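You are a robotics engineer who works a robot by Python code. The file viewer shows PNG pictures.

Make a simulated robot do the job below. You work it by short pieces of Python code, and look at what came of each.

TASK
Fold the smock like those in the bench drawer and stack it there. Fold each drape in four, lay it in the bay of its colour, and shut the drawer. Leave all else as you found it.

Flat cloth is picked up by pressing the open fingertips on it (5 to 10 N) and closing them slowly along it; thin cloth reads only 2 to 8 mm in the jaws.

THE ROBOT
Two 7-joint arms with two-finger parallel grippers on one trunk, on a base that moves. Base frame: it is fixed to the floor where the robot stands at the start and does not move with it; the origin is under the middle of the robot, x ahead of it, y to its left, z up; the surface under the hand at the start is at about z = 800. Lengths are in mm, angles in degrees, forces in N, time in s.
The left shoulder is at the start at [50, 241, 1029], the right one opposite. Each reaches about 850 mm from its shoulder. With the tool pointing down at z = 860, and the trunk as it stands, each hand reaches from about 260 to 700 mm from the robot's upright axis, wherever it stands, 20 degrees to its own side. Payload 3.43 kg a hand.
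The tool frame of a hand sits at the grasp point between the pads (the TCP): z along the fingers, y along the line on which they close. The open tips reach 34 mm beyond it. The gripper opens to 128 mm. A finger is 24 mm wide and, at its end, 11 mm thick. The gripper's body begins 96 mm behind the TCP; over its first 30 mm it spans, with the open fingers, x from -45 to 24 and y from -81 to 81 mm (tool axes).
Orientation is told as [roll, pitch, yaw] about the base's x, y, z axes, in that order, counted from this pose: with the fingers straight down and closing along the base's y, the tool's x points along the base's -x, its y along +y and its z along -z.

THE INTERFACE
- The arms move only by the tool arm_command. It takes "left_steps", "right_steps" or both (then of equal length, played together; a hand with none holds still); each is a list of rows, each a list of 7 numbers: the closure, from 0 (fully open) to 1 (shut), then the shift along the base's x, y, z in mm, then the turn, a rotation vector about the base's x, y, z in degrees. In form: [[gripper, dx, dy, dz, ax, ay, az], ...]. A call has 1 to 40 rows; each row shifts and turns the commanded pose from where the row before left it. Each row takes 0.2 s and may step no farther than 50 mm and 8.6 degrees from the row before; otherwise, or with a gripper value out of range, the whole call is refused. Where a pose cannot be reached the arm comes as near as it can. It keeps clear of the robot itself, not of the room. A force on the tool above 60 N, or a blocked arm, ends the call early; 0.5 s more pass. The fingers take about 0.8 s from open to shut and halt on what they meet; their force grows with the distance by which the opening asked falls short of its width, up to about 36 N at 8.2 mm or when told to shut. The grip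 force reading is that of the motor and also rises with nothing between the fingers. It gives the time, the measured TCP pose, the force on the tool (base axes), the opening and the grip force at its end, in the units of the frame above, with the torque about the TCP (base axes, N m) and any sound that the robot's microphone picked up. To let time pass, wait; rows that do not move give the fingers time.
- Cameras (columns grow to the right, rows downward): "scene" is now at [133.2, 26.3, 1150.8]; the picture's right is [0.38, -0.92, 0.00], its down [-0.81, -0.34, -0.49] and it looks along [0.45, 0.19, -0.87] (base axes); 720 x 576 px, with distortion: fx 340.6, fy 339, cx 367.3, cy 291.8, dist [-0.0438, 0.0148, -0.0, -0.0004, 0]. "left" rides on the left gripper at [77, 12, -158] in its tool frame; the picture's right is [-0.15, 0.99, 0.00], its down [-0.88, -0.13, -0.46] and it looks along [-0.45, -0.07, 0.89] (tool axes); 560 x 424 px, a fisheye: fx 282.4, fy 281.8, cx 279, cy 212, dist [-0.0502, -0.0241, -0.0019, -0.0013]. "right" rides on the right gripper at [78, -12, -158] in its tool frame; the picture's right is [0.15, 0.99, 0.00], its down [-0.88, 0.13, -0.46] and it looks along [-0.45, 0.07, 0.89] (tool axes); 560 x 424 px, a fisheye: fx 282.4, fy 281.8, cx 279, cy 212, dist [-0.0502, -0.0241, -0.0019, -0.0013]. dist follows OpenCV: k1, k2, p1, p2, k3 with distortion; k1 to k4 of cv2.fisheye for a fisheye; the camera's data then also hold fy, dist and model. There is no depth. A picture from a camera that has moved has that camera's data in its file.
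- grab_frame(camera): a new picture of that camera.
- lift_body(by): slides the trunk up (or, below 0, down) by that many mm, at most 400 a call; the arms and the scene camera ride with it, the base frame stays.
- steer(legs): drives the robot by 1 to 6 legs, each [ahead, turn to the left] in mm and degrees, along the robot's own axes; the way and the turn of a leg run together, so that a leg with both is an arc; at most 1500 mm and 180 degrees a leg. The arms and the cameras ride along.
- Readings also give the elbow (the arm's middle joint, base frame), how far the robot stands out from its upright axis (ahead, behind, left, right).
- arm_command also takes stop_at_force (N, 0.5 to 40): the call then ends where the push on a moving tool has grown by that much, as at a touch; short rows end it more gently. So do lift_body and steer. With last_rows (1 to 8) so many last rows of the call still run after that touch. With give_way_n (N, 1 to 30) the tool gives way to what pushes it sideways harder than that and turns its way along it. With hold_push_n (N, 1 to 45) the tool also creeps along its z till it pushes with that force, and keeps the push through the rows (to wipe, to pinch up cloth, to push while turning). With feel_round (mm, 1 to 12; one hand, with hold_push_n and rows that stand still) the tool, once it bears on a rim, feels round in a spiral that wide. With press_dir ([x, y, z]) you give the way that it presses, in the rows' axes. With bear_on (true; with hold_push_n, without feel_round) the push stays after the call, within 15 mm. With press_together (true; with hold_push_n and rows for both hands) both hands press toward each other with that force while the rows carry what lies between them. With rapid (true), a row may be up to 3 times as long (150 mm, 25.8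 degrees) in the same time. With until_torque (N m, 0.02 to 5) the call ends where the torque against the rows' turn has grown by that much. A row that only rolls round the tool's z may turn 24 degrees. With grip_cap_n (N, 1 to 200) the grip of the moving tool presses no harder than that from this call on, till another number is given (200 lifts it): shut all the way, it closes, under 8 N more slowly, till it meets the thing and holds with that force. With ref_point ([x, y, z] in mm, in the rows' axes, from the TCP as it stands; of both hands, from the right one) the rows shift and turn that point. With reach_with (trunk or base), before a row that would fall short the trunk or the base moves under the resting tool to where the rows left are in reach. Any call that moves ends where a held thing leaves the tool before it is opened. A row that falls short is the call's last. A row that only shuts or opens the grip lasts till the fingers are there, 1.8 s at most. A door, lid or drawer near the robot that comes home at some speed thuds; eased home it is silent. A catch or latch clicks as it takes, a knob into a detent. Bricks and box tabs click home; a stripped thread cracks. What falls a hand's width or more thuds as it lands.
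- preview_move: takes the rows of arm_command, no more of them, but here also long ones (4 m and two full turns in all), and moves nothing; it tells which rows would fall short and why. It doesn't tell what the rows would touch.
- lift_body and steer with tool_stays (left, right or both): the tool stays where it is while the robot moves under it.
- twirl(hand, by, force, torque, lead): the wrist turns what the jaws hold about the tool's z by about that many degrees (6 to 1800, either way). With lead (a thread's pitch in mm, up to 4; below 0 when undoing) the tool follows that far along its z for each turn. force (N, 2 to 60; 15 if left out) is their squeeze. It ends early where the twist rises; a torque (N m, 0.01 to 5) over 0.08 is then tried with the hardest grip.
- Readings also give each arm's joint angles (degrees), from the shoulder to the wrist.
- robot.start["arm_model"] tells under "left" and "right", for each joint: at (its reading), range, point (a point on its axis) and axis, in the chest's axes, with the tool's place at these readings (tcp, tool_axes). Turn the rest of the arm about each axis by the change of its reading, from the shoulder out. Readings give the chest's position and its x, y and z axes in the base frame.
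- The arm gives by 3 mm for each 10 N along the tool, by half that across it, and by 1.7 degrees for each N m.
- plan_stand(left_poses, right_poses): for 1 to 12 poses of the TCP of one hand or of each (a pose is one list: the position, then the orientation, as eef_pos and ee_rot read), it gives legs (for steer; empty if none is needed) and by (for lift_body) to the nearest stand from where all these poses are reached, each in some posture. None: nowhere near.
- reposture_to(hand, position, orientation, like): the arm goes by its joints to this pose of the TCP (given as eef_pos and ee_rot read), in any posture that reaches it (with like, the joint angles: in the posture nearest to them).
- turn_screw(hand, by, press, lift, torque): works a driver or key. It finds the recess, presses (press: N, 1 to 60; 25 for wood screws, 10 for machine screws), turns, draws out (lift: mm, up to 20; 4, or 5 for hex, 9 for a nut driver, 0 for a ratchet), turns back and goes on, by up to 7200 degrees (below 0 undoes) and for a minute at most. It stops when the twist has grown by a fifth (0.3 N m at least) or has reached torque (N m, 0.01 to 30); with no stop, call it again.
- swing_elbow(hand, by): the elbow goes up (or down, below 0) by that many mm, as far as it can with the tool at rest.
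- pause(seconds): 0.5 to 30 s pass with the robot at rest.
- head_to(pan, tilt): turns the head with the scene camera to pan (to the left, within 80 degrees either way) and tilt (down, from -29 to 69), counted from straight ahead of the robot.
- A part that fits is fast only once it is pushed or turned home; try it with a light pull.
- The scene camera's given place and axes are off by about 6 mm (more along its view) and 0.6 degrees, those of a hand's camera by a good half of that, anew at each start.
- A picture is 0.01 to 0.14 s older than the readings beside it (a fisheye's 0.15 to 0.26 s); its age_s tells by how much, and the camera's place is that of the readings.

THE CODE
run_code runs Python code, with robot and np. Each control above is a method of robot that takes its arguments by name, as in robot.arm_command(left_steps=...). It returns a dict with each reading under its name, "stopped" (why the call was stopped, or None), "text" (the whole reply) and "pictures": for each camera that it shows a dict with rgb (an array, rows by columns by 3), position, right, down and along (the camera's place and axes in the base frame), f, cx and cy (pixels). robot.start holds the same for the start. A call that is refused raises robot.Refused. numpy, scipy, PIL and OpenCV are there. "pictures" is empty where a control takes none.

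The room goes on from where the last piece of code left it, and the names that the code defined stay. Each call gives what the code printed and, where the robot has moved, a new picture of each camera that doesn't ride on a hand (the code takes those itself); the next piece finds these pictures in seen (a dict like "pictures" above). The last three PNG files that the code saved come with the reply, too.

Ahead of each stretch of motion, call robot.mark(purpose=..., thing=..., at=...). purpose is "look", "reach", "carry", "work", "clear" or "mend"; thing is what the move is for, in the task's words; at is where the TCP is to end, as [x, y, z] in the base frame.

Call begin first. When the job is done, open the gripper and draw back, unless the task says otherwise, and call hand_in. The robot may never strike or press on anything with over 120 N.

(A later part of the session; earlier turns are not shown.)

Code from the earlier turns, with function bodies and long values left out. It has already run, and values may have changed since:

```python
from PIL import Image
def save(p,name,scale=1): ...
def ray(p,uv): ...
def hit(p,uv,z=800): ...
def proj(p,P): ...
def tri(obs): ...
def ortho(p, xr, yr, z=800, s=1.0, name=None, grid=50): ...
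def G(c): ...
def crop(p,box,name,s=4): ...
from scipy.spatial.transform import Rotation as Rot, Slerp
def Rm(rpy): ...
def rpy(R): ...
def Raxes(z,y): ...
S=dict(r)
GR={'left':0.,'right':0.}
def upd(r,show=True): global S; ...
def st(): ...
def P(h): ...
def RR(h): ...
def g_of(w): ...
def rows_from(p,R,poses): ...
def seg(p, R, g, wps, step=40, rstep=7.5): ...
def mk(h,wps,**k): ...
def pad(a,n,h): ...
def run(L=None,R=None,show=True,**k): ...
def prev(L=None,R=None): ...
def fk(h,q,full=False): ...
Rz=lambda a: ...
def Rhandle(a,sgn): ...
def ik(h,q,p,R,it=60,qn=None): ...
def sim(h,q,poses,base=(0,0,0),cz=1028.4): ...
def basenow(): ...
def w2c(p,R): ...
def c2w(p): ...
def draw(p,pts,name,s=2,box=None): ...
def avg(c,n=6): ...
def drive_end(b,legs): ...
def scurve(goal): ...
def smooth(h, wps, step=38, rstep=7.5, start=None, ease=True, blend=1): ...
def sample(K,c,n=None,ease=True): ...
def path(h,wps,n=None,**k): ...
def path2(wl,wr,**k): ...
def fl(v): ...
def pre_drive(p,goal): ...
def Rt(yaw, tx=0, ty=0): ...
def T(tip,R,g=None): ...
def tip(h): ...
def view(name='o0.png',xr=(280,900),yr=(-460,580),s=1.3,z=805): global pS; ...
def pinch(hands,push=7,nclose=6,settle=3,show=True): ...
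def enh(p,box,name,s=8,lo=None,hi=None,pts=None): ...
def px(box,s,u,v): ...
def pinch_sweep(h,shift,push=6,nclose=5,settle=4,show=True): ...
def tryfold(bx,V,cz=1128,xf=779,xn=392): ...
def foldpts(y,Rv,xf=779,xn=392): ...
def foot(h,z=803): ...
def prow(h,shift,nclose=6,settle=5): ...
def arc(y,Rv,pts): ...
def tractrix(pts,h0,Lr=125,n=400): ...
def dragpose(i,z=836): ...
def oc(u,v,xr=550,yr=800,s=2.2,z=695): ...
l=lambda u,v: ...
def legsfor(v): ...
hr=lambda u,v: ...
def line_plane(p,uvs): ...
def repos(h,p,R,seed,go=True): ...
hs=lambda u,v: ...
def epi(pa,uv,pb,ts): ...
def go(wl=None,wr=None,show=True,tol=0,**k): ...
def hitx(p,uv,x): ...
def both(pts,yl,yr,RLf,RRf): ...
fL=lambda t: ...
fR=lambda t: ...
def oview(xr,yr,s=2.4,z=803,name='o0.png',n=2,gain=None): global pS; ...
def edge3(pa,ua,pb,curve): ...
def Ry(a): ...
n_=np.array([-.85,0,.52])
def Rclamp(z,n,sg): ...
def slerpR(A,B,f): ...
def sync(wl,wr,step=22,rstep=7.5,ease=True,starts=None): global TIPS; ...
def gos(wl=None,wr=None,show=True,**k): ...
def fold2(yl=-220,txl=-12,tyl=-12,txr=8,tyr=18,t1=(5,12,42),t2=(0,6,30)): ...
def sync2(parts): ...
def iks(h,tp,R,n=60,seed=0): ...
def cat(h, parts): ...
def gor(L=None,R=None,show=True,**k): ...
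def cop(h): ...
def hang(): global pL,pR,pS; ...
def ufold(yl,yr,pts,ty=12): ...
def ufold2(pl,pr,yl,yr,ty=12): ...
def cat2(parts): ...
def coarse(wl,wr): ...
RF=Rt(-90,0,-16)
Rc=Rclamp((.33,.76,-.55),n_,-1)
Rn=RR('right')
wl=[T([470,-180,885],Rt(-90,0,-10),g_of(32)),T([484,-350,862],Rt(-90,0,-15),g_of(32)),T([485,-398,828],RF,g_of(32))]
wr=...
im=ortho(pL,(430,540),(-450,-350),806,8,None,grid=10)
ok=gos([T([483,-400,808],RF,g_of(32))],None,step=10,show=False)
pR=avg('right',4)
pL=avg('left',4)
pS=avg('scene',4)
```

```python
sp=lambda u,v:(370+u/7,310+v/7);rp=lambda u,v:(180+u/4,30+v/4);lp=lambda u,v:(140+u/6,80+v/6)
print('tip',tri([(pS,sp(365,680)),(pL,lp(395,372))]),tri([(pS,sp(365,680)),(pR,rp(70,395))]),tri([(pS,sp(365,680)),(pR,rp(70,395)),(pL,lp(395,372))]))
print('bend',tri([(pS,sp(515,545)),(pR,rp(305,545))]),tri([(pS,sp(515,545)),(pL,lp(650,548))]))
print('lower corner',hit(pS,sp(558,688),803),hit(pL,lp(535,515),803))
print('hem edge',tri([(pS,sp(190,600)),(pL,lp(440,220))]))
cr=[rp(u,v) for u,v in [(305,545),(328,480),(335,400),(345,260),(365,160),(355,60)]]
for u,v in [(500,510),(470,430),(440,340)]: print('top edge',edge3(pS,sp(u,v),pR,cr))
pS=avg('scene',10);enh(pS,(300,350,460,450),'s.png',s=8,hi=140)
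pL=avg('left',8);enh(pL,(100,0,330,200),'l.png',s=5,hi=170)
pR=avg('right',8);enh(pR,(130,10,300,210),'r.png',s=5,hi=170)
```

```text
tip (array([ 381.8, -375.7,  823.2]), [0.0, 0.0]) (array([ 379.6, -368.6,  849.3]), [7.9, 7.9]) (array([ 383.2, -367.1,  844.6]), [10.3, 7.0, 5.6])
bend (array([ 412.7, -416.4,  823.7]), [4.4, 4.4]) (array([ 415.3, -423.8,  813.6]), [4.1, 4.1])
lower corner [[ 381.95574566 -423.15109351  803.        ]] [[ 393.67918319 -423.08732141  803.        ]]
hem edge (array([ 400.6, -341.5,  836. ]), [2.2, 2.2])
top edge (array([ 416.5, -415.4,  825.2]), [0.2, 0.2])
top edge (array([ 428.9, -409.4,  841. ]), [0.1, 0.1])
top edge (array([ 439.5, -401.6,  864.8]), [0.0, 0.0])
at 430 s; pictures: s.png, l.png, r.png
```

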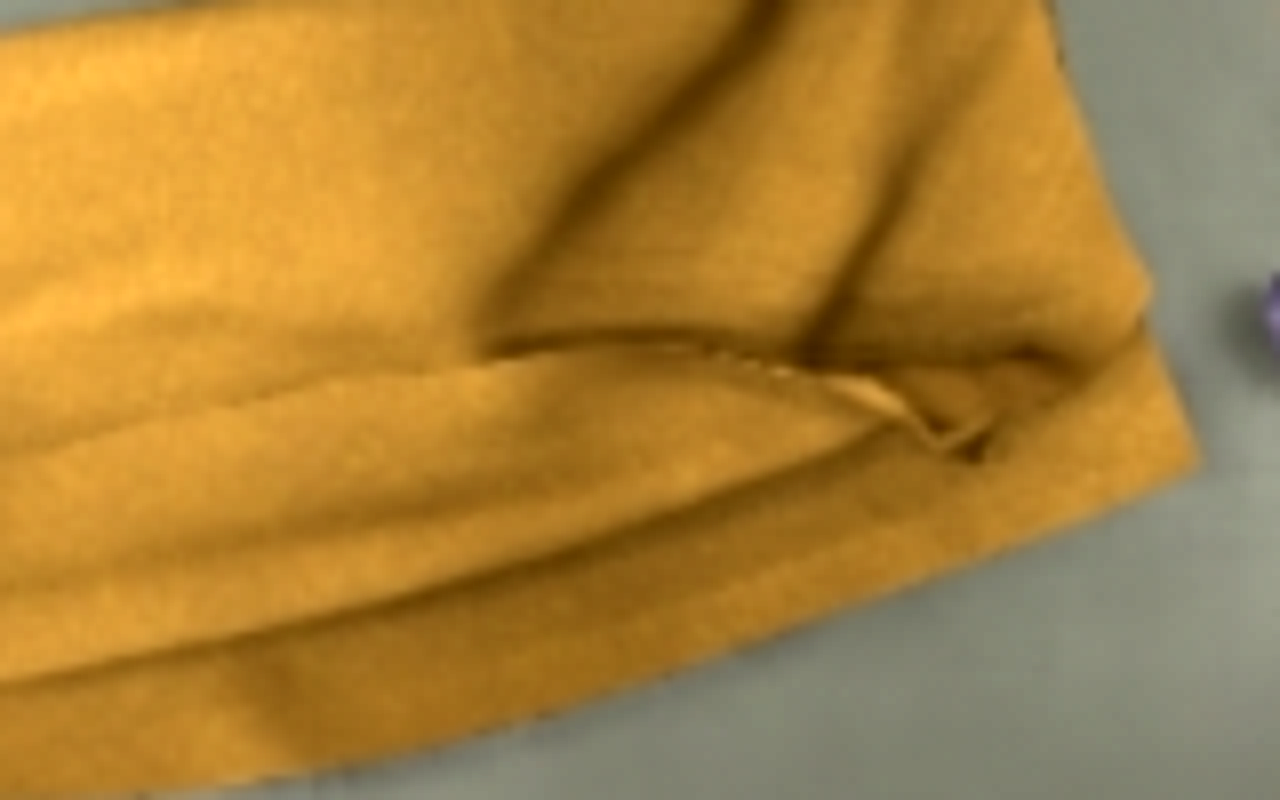

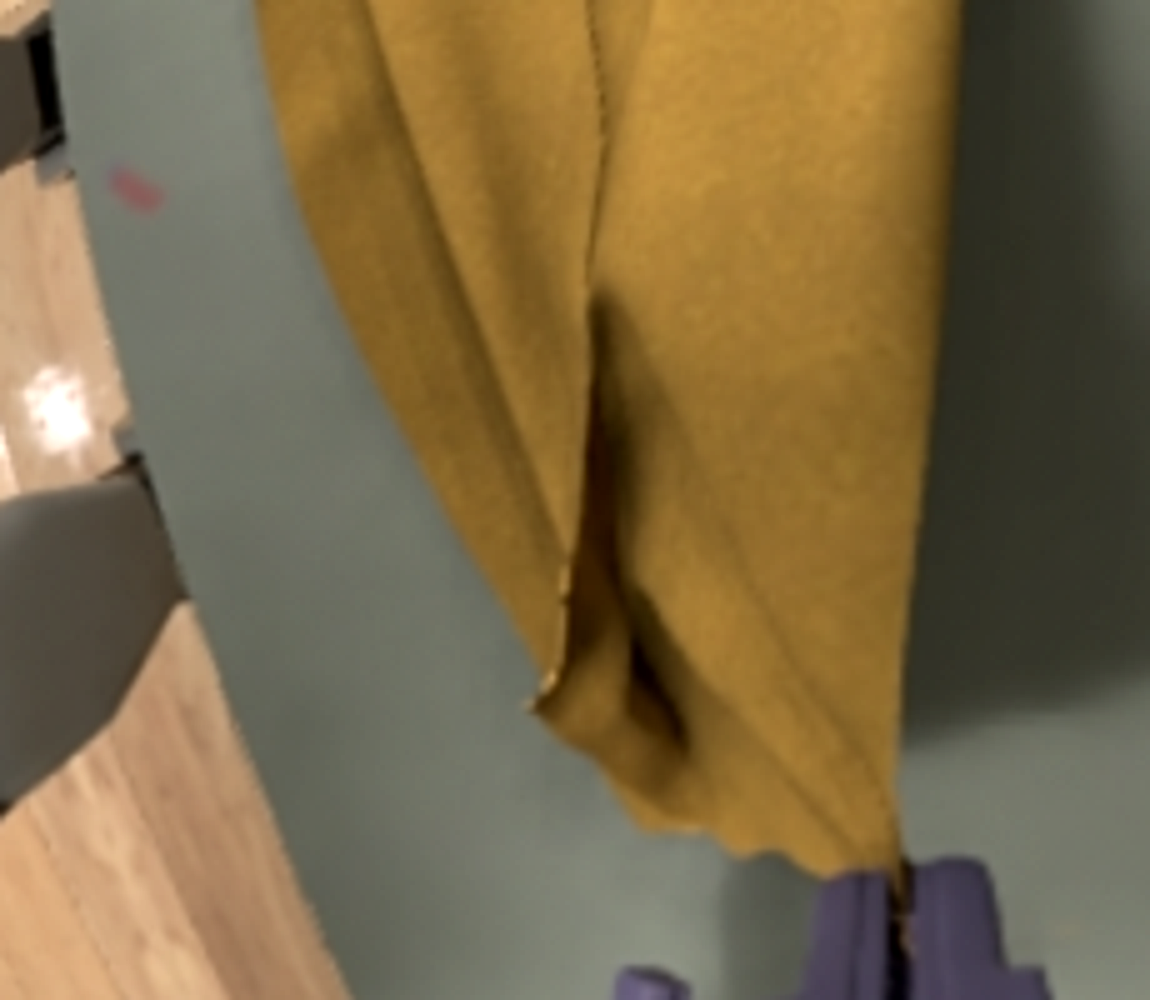

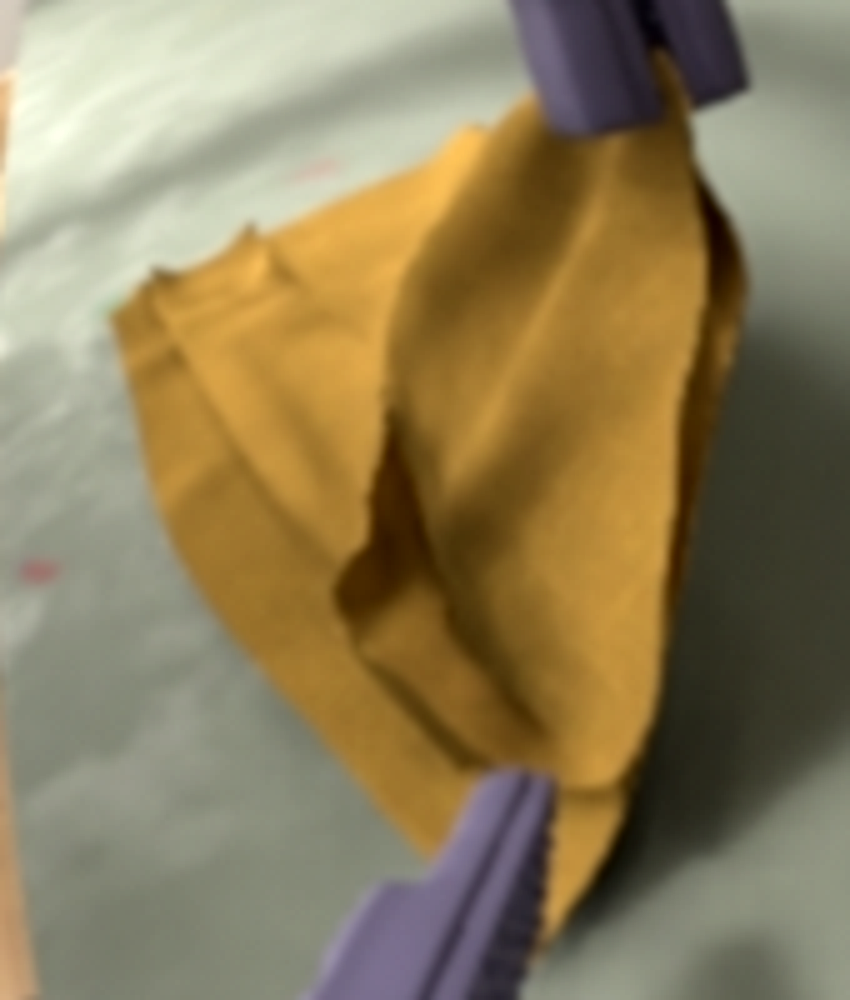

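```python
s2=lambda u,v:(300+u/8,350+v/8);l2=lambda u,v:(100+u/5,v/5);r2=lambda u,v:(130+u/5,10+v/5)
for nm,a,b,c in [('tip',(983,458),(532,710),(360,652)),('tip b',(983,458),(532,710),(337,597)),('kink',(940,442),(555,680),(337,597)),('rim',(800,378),(566,590),(368,500))]:
    print(nm,tri([(pS,s2(*a)),(pL,l2(*b)),(pR,r2(*c))]),tri([(pS,s2(*a)),(pR,r2(*c))]),tri([(pL,l2(*b)),(pR,r2(*c))]))
enh(pS,(222,395,302,465),'s.png',s=14,hi=140);_=enh(pR,(145,40,205,95),'r.png',s=16,hi=200)
```

```text
tip (array([ 383.1, -371.2,  835.5]), [6.9, 3.4, 4.8]) (array([ 381. , -372.2,  838.7]), [5.5, 5.5]) (array([ 386.7, -368.5,  838.1]), [0.7, 0.7])
tip b (array([ 383.1, -367.8,  844.2]), [10.6, 6.1, 7.1]) (array([ 379.3, -369.5,  849.5]), [7.9, 7.9]) (array([ 388.6, -363.6,  848. ]), [2.1, 2.1])
kink (array([ 386.7, -362.7,  840.8]), [8.3, 7.6, 5.7]) (array([ 381.9, -363.6,  846.1]), [5.2, 5.2]) (array([ 391.1, -359.8,  844.2]), [4.6, 4.6])
rim (array([ 398.9, -341. ,  845.1]), [5.9, 4.1, 3.8]) (array([ 396.4, -340.8,  847.1]), [4.3, 4.3]) (array([ 402.1, -340.2,  848.3]), [1.8, 1.8])
at 430 s; pictures: s.png, r.png
```

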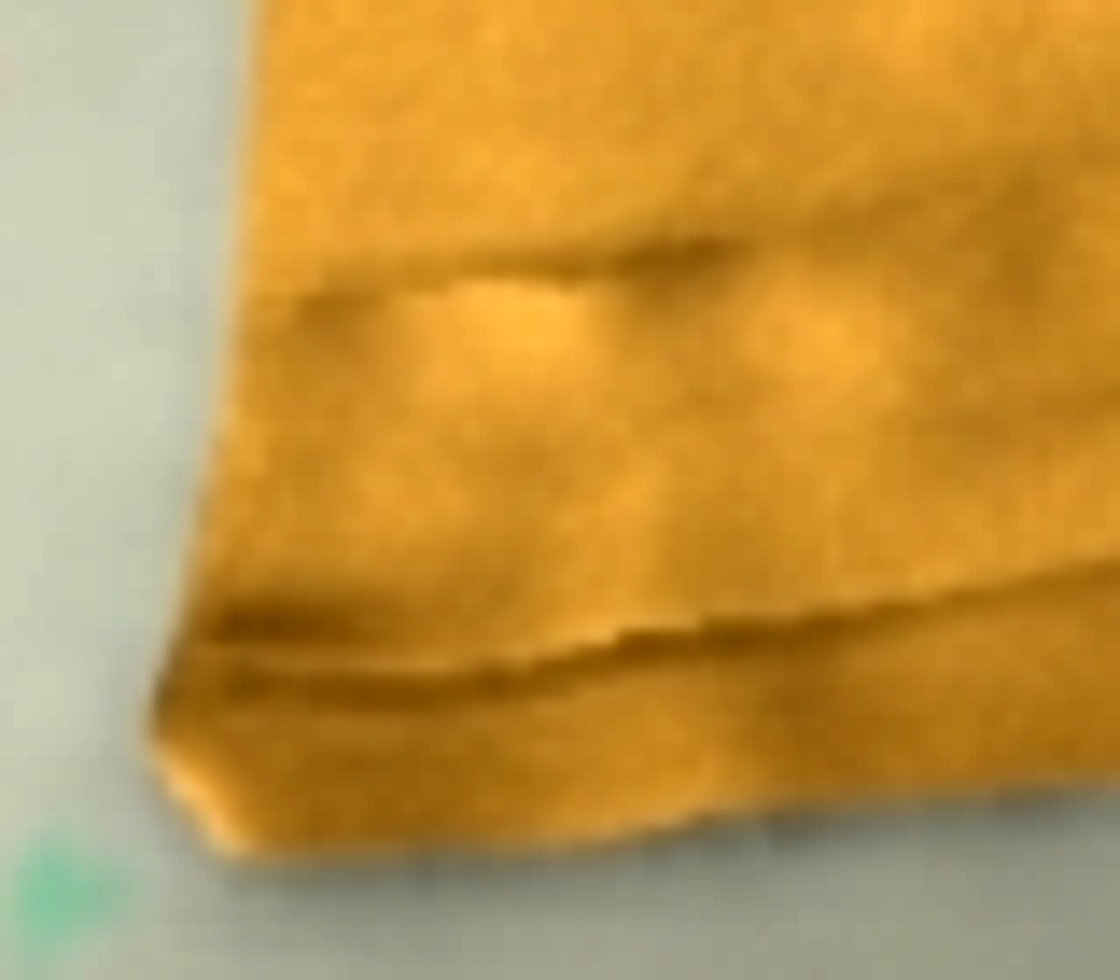

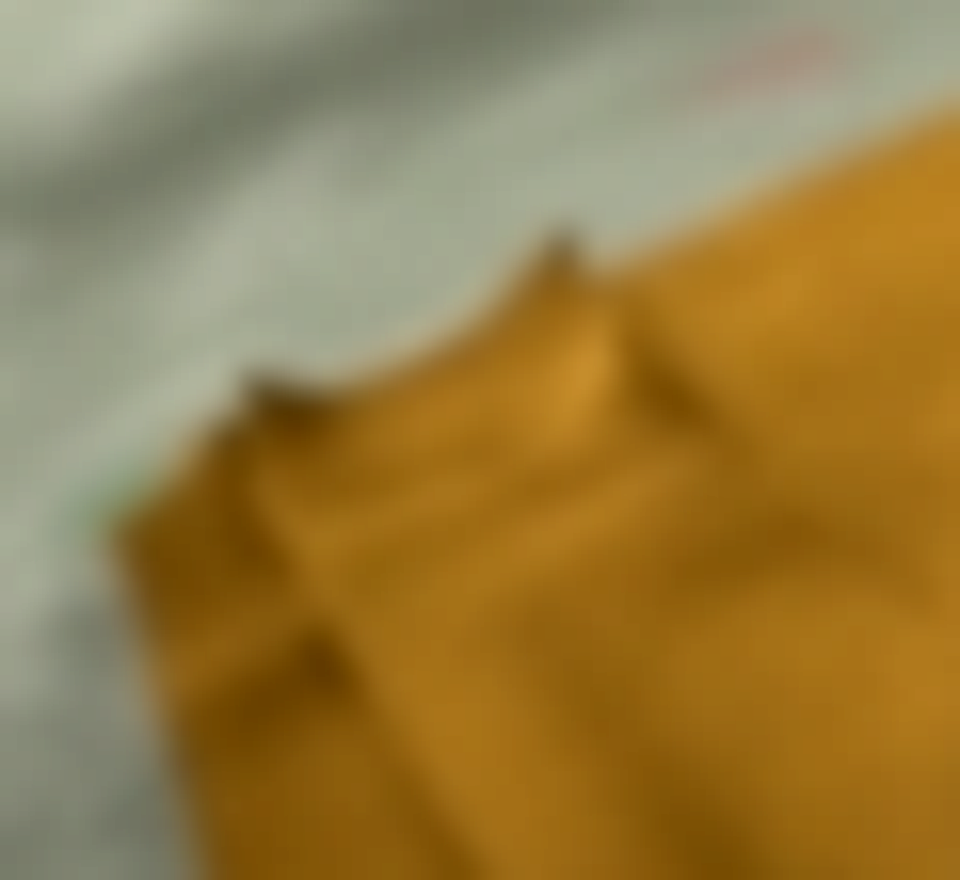

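```python
Rk=Rclamp((.36,.68,-.64),np.array([-.88,.47,0.]),-1);print(Rk.T.round(2))
pk=np.array([393,-354,833.])
robot.mark(purpose='mend',thing='yellow drape',at=fl(pk-34*Rk[:,2]))
gos(None,[T([392,-425,868],slerpR(Rc,Rk,.6),g_of(36)),T(pk-45*Rk[:,2]+[0,0,4],Rk,g_of(28)),T(pk-8*Rk[:,2],Rk,g_of(28))],step=18)
pR=avg('right',4);enh(pR,(200,90,380,260),'r.png',s=6,hi=200)
pL=avg('left',4);enh(pL,(140,60,330,230),'l.png',s=6,hi=200)
pS=avg('scene',4);enh(pS,(360,340,500,450),'s.png',s=8,hi=150)
```

```text
[[ 0.3   0.56  0.77]
 [ 0.88 -0.47 -0.  ]
 [ 0.36  0.68 -0.64]]
t 432.8 stopped None base [25.6, -252.7, 0.3] chest [26.6, -252.6, 1185.2]
  left [455.9, -367.2, 953.1] [-0.3, -15.8, -90.1] F [0.8, 0.9, -0.1] w 2.2 g 36.2 q [80.1, 2.8, -79.2, 84.1, 82.3, -83.6, -11.0] elb [379.0, -13.6, 1135.2]
  right [378.6, -382.7, 861.9] [-1.1, 50.5, -119.0] F [-0.7, 0.3, 0.7] w 28.2 g 0.0 q [68.8, 74.2, -109.6, 132.9, -137.7, 16.4, 17.5] elb [176.7, -786.7, 1141.9]
  > right joints allow a turn about the tool's z of: [180.0, -220.0]
  > stops so far: 1
at 433 s; pictures: scene, r.png, l.png, s.png
```

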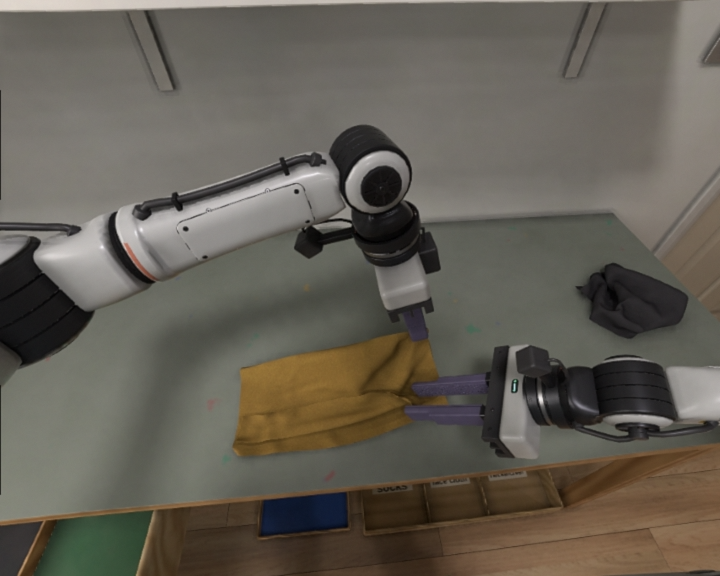

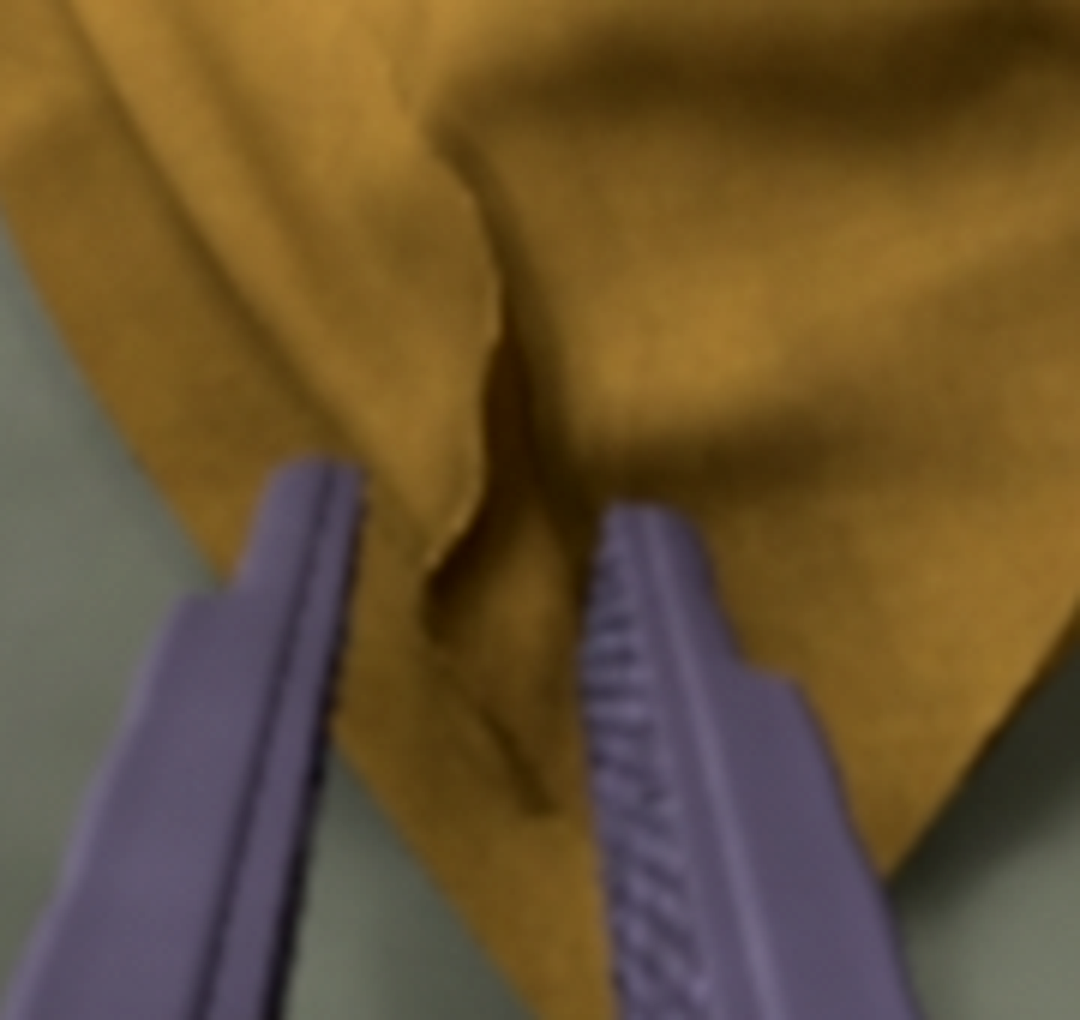

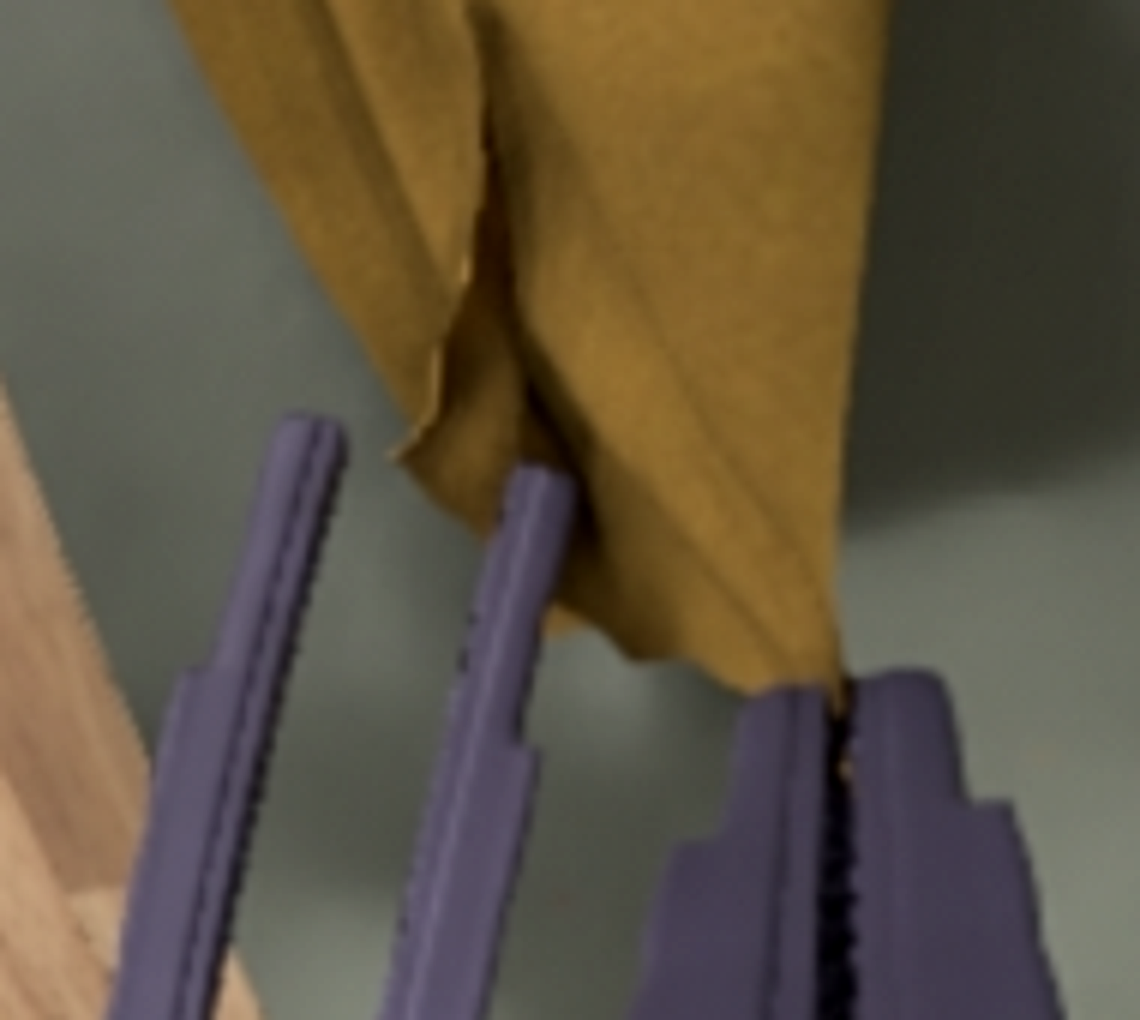

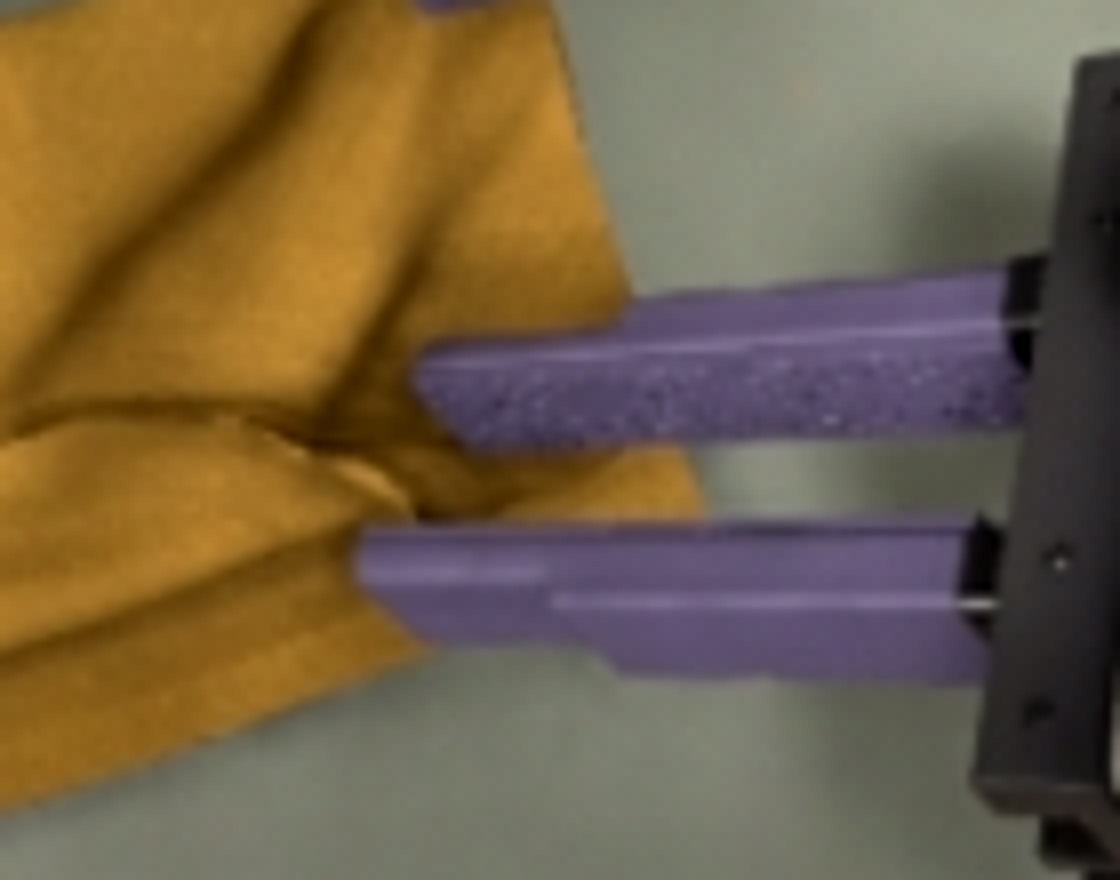

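```python
t=tip('right');Rk=RR('right')
rows=cat('right',[([T(t+12*Rk[:,2],Rk,g_of(28))],dict(step=6,ease=False))]);g0=GR['right']
rows+=[[g0+(1-g0)*(i+1)/3,0,0,0,0,0,0] for i in range(3)]+[[1,0,0,0,0,0,0]]
gor(None,rows)
pR=avg('right',4);enh(pR,(200,90,380,260),'r.png',s=6,hi=200)
pL=avg('left',4);enh(pL,(140,60,330,230),'l.png',s=6,hi=200)
```

```text
t 444.5 stopped None base [25.6, -252.7, 0.3] chest [26.6, -252.6, 1185.2]
  left [455.9, -367.2, 953.1] [-0.3, -15.8, -90.1] F [-0.2, 0.5, -1.0] w 2.2 g 35.9 q [80.1, 2.8, -79.2, 84.1, 82.3, -83.6, -11.0] elb [382.4, -15.0, 1134.8]
  right [384.3, -375.7, 853.2] [-0.3, 50.6, -118.5] F [-0.5, -0.1, 0.4] w 1.6 g 18.7 q [65.1, 71.9, -106.7, 131.3, -142.1, 16.8, 21.0] elb [183.7, -780.7, 1134.8]
  > right joints allow a turn about the tool's z of: [230.0, -220.0]
  > stops so far: 1
at 445 s; pictures: scene, r.png, l.png
```

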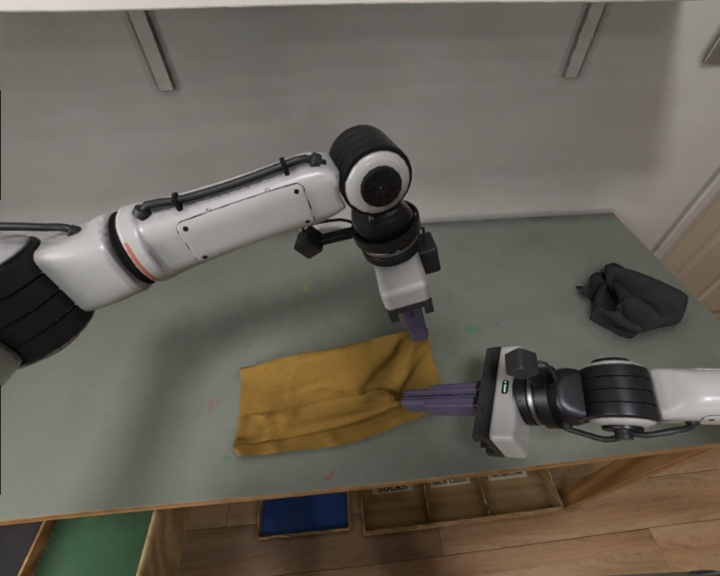

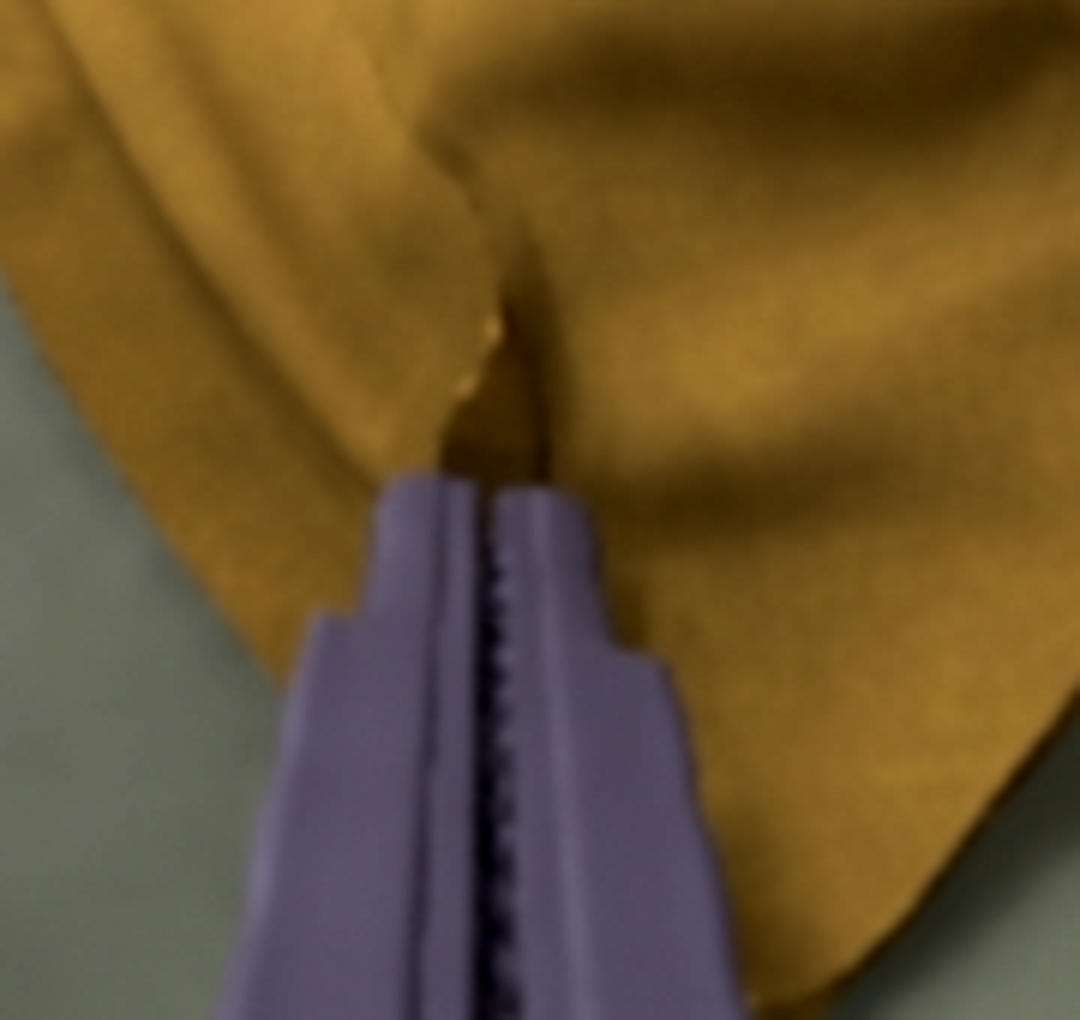

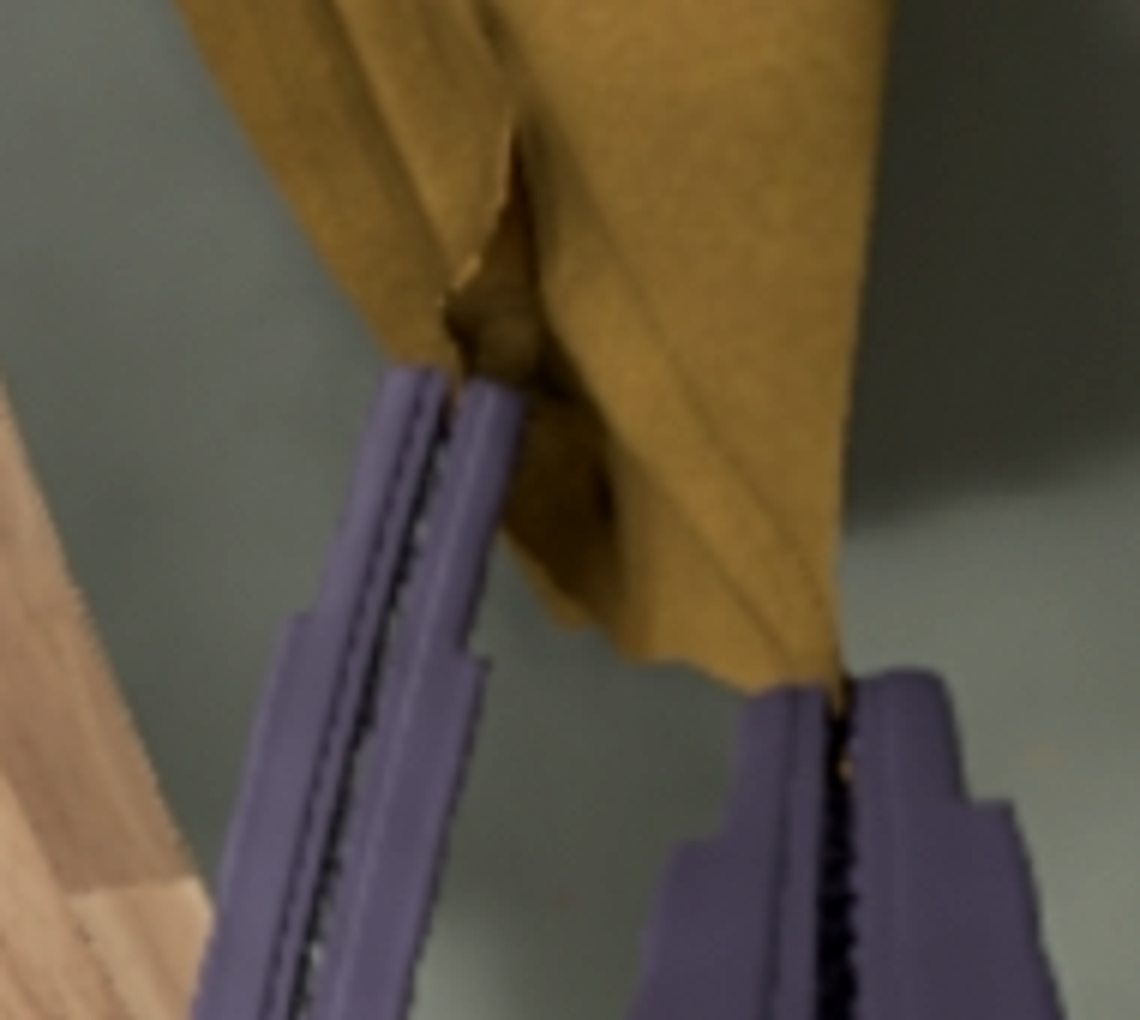

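```python
Rr1=Rt(-100,10,36)
L,Rr=cat2([([T([492,-390,865],RF,1),T([512,-398,825],RF,1)],[T([388,-368,838],slerpR(RR('right'),Rr1,.5),1),T([385,-380,842],Rr1,1)],dict(step=22)),
 ([T([513,-398,824],RF,g_of(22)),T([513,-396,835],RF,g_of(26))],None,dict(step=6,ease=False)),
 ([T([500,-340,885],Rt(-80,0,-14),g_of(28)),T([440,-160,885],Rt(-30,0,-6),g_of(30)),T([405,-110,850],Rt(0,0,0),g_of(30))],None,dict(step=36))])
robot.mark(purpose='mend',thing='yellow drape',at=[405,-110,884])
gor(L,Rr)
pL=avg('left',6);enh(pL,(160,60,400,260),'l.png',s=5,hi=220)
oview((300,560),(-470,-40),s=3,z=806,n=4,gain=1.6)
pR=avg('right',4);enh(pR,(140,0,420,220),'r.png',s=4,hi=200)
```

```text
t 450.2 stopped None base [25.6, -252.7, 0.3] chest [27.2, -253.8, 1186.9]
  left [406.9, -110.3, 883.9] [-0.1, 0.2, -0.1] F [-0.3, 0.2, 0.4] w 30.3 g 0.0 q [70.7, 40.3, -81.1, 117.3, 75.5, -93.3, 75.0] elb [311.0, 175.0, 1106.8]
  right [377.9, -398.5, 868.3] [4.0, 36.7, -98.6] F [0.7, 0.9, -0.8] w 1.6 g 18.3 q [91.2, 68.9, -120.9, 129.8, -98.9, 31.1, -22.3] elb [209.4, -774.6, 1179.4]
  > left joints allow a turn about the tool's z of: [250.0, -100.0]
  > right joints allow a turn about the tool's z of: [190.0, -150.0]
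  > stops so far: 1
at 450 s; pictures: scene, l.png, o0.png, r.png
```

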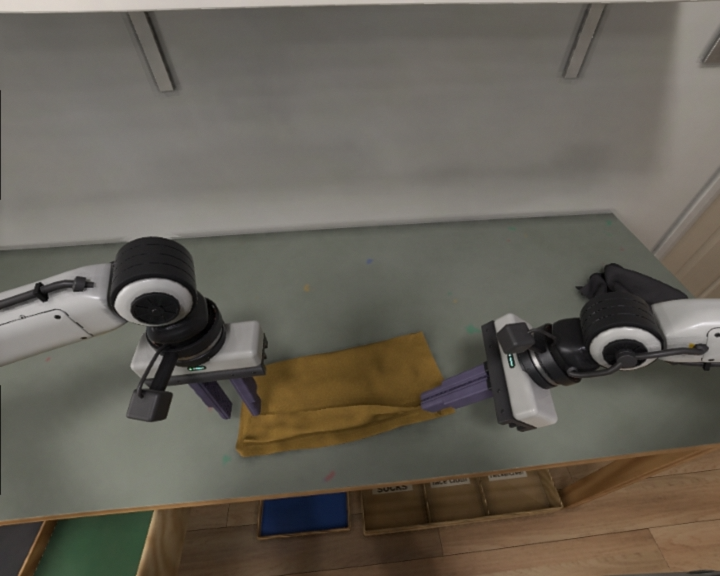

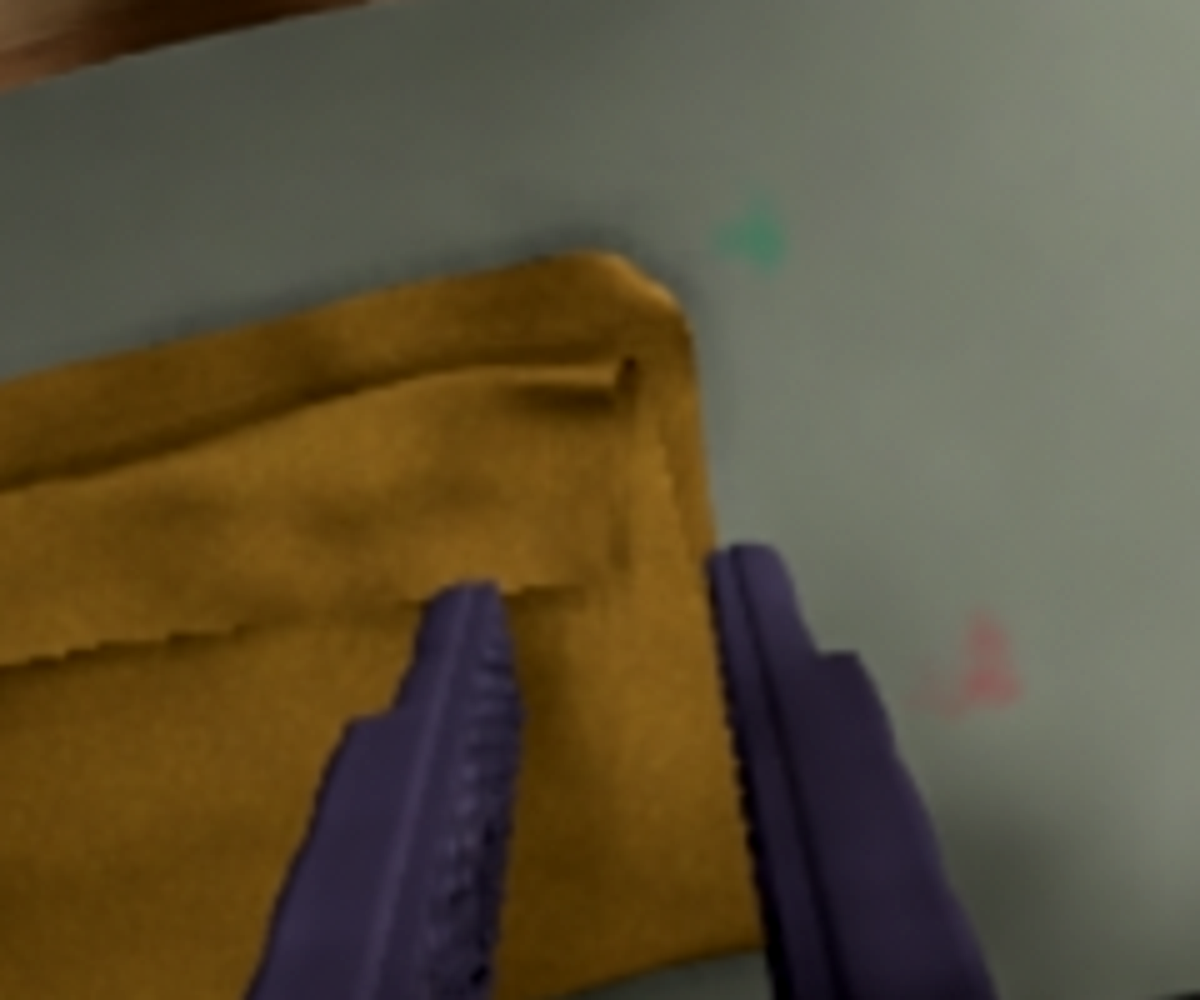

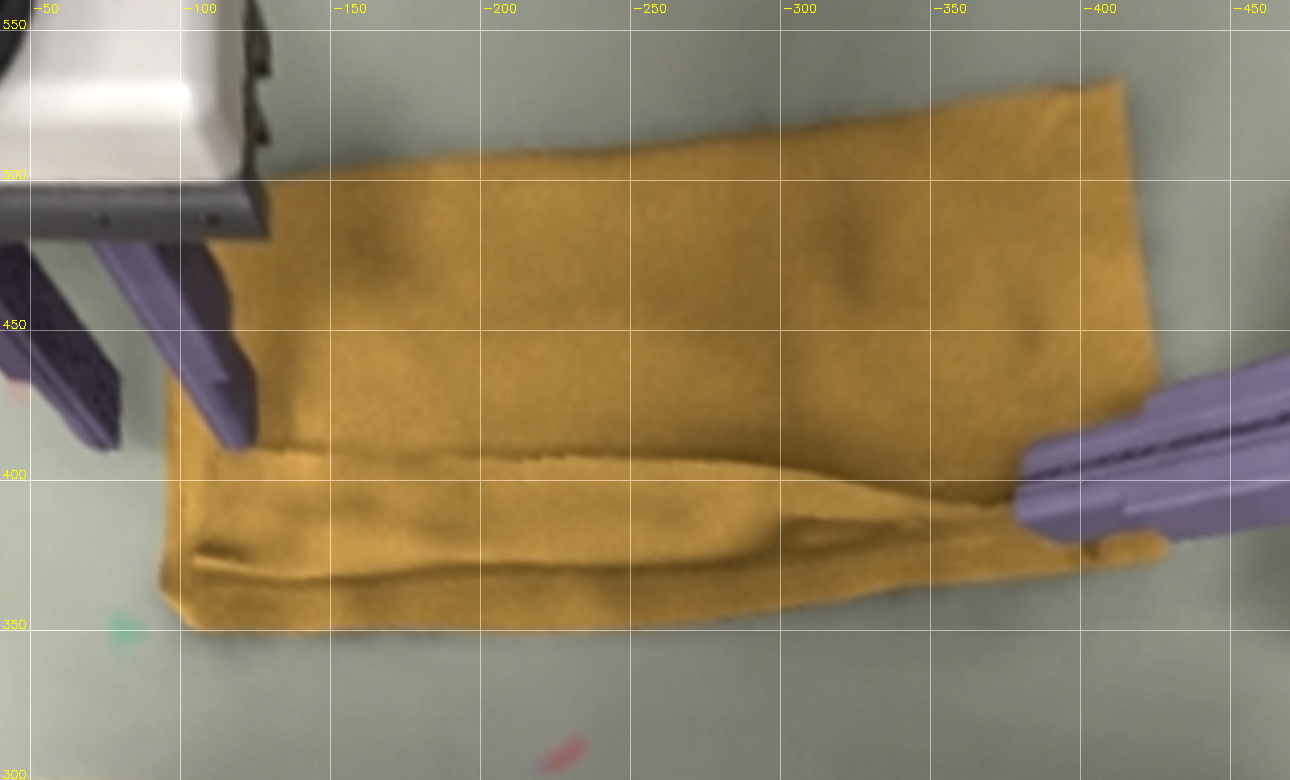

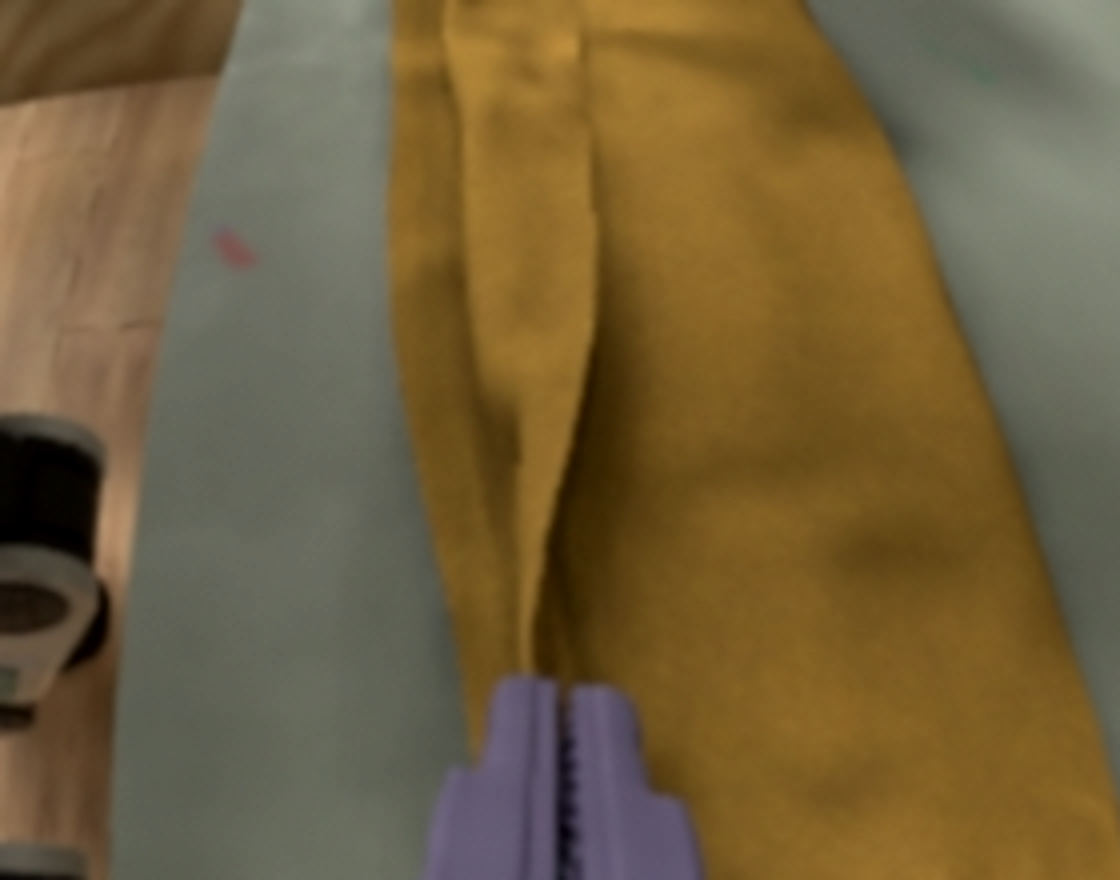

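```python
pL=avg('left',16);a=enh(pL,(225,120,310,200),'l.png',s=13,lo=20,hi=120)
pR=avg('right',10);enh(pR,(225,0,325,40),'r.png',s=12,hi=170)
pS=avg('scene',16);enh(pS,(230,400,300,460),'s.png',s=15,lo=30,hi=120)
print(hit(pL,(160+625/5,60+585/5),808),hit(pL,(160+625/5,60+365/5),808))
```

```text
[[ 414.17208774 -106.44794333  808.        ]] [[ 375.00939384 -100.87507284  808.        ]]
at 450 s; pictures: l.png, r.png, s.png
```

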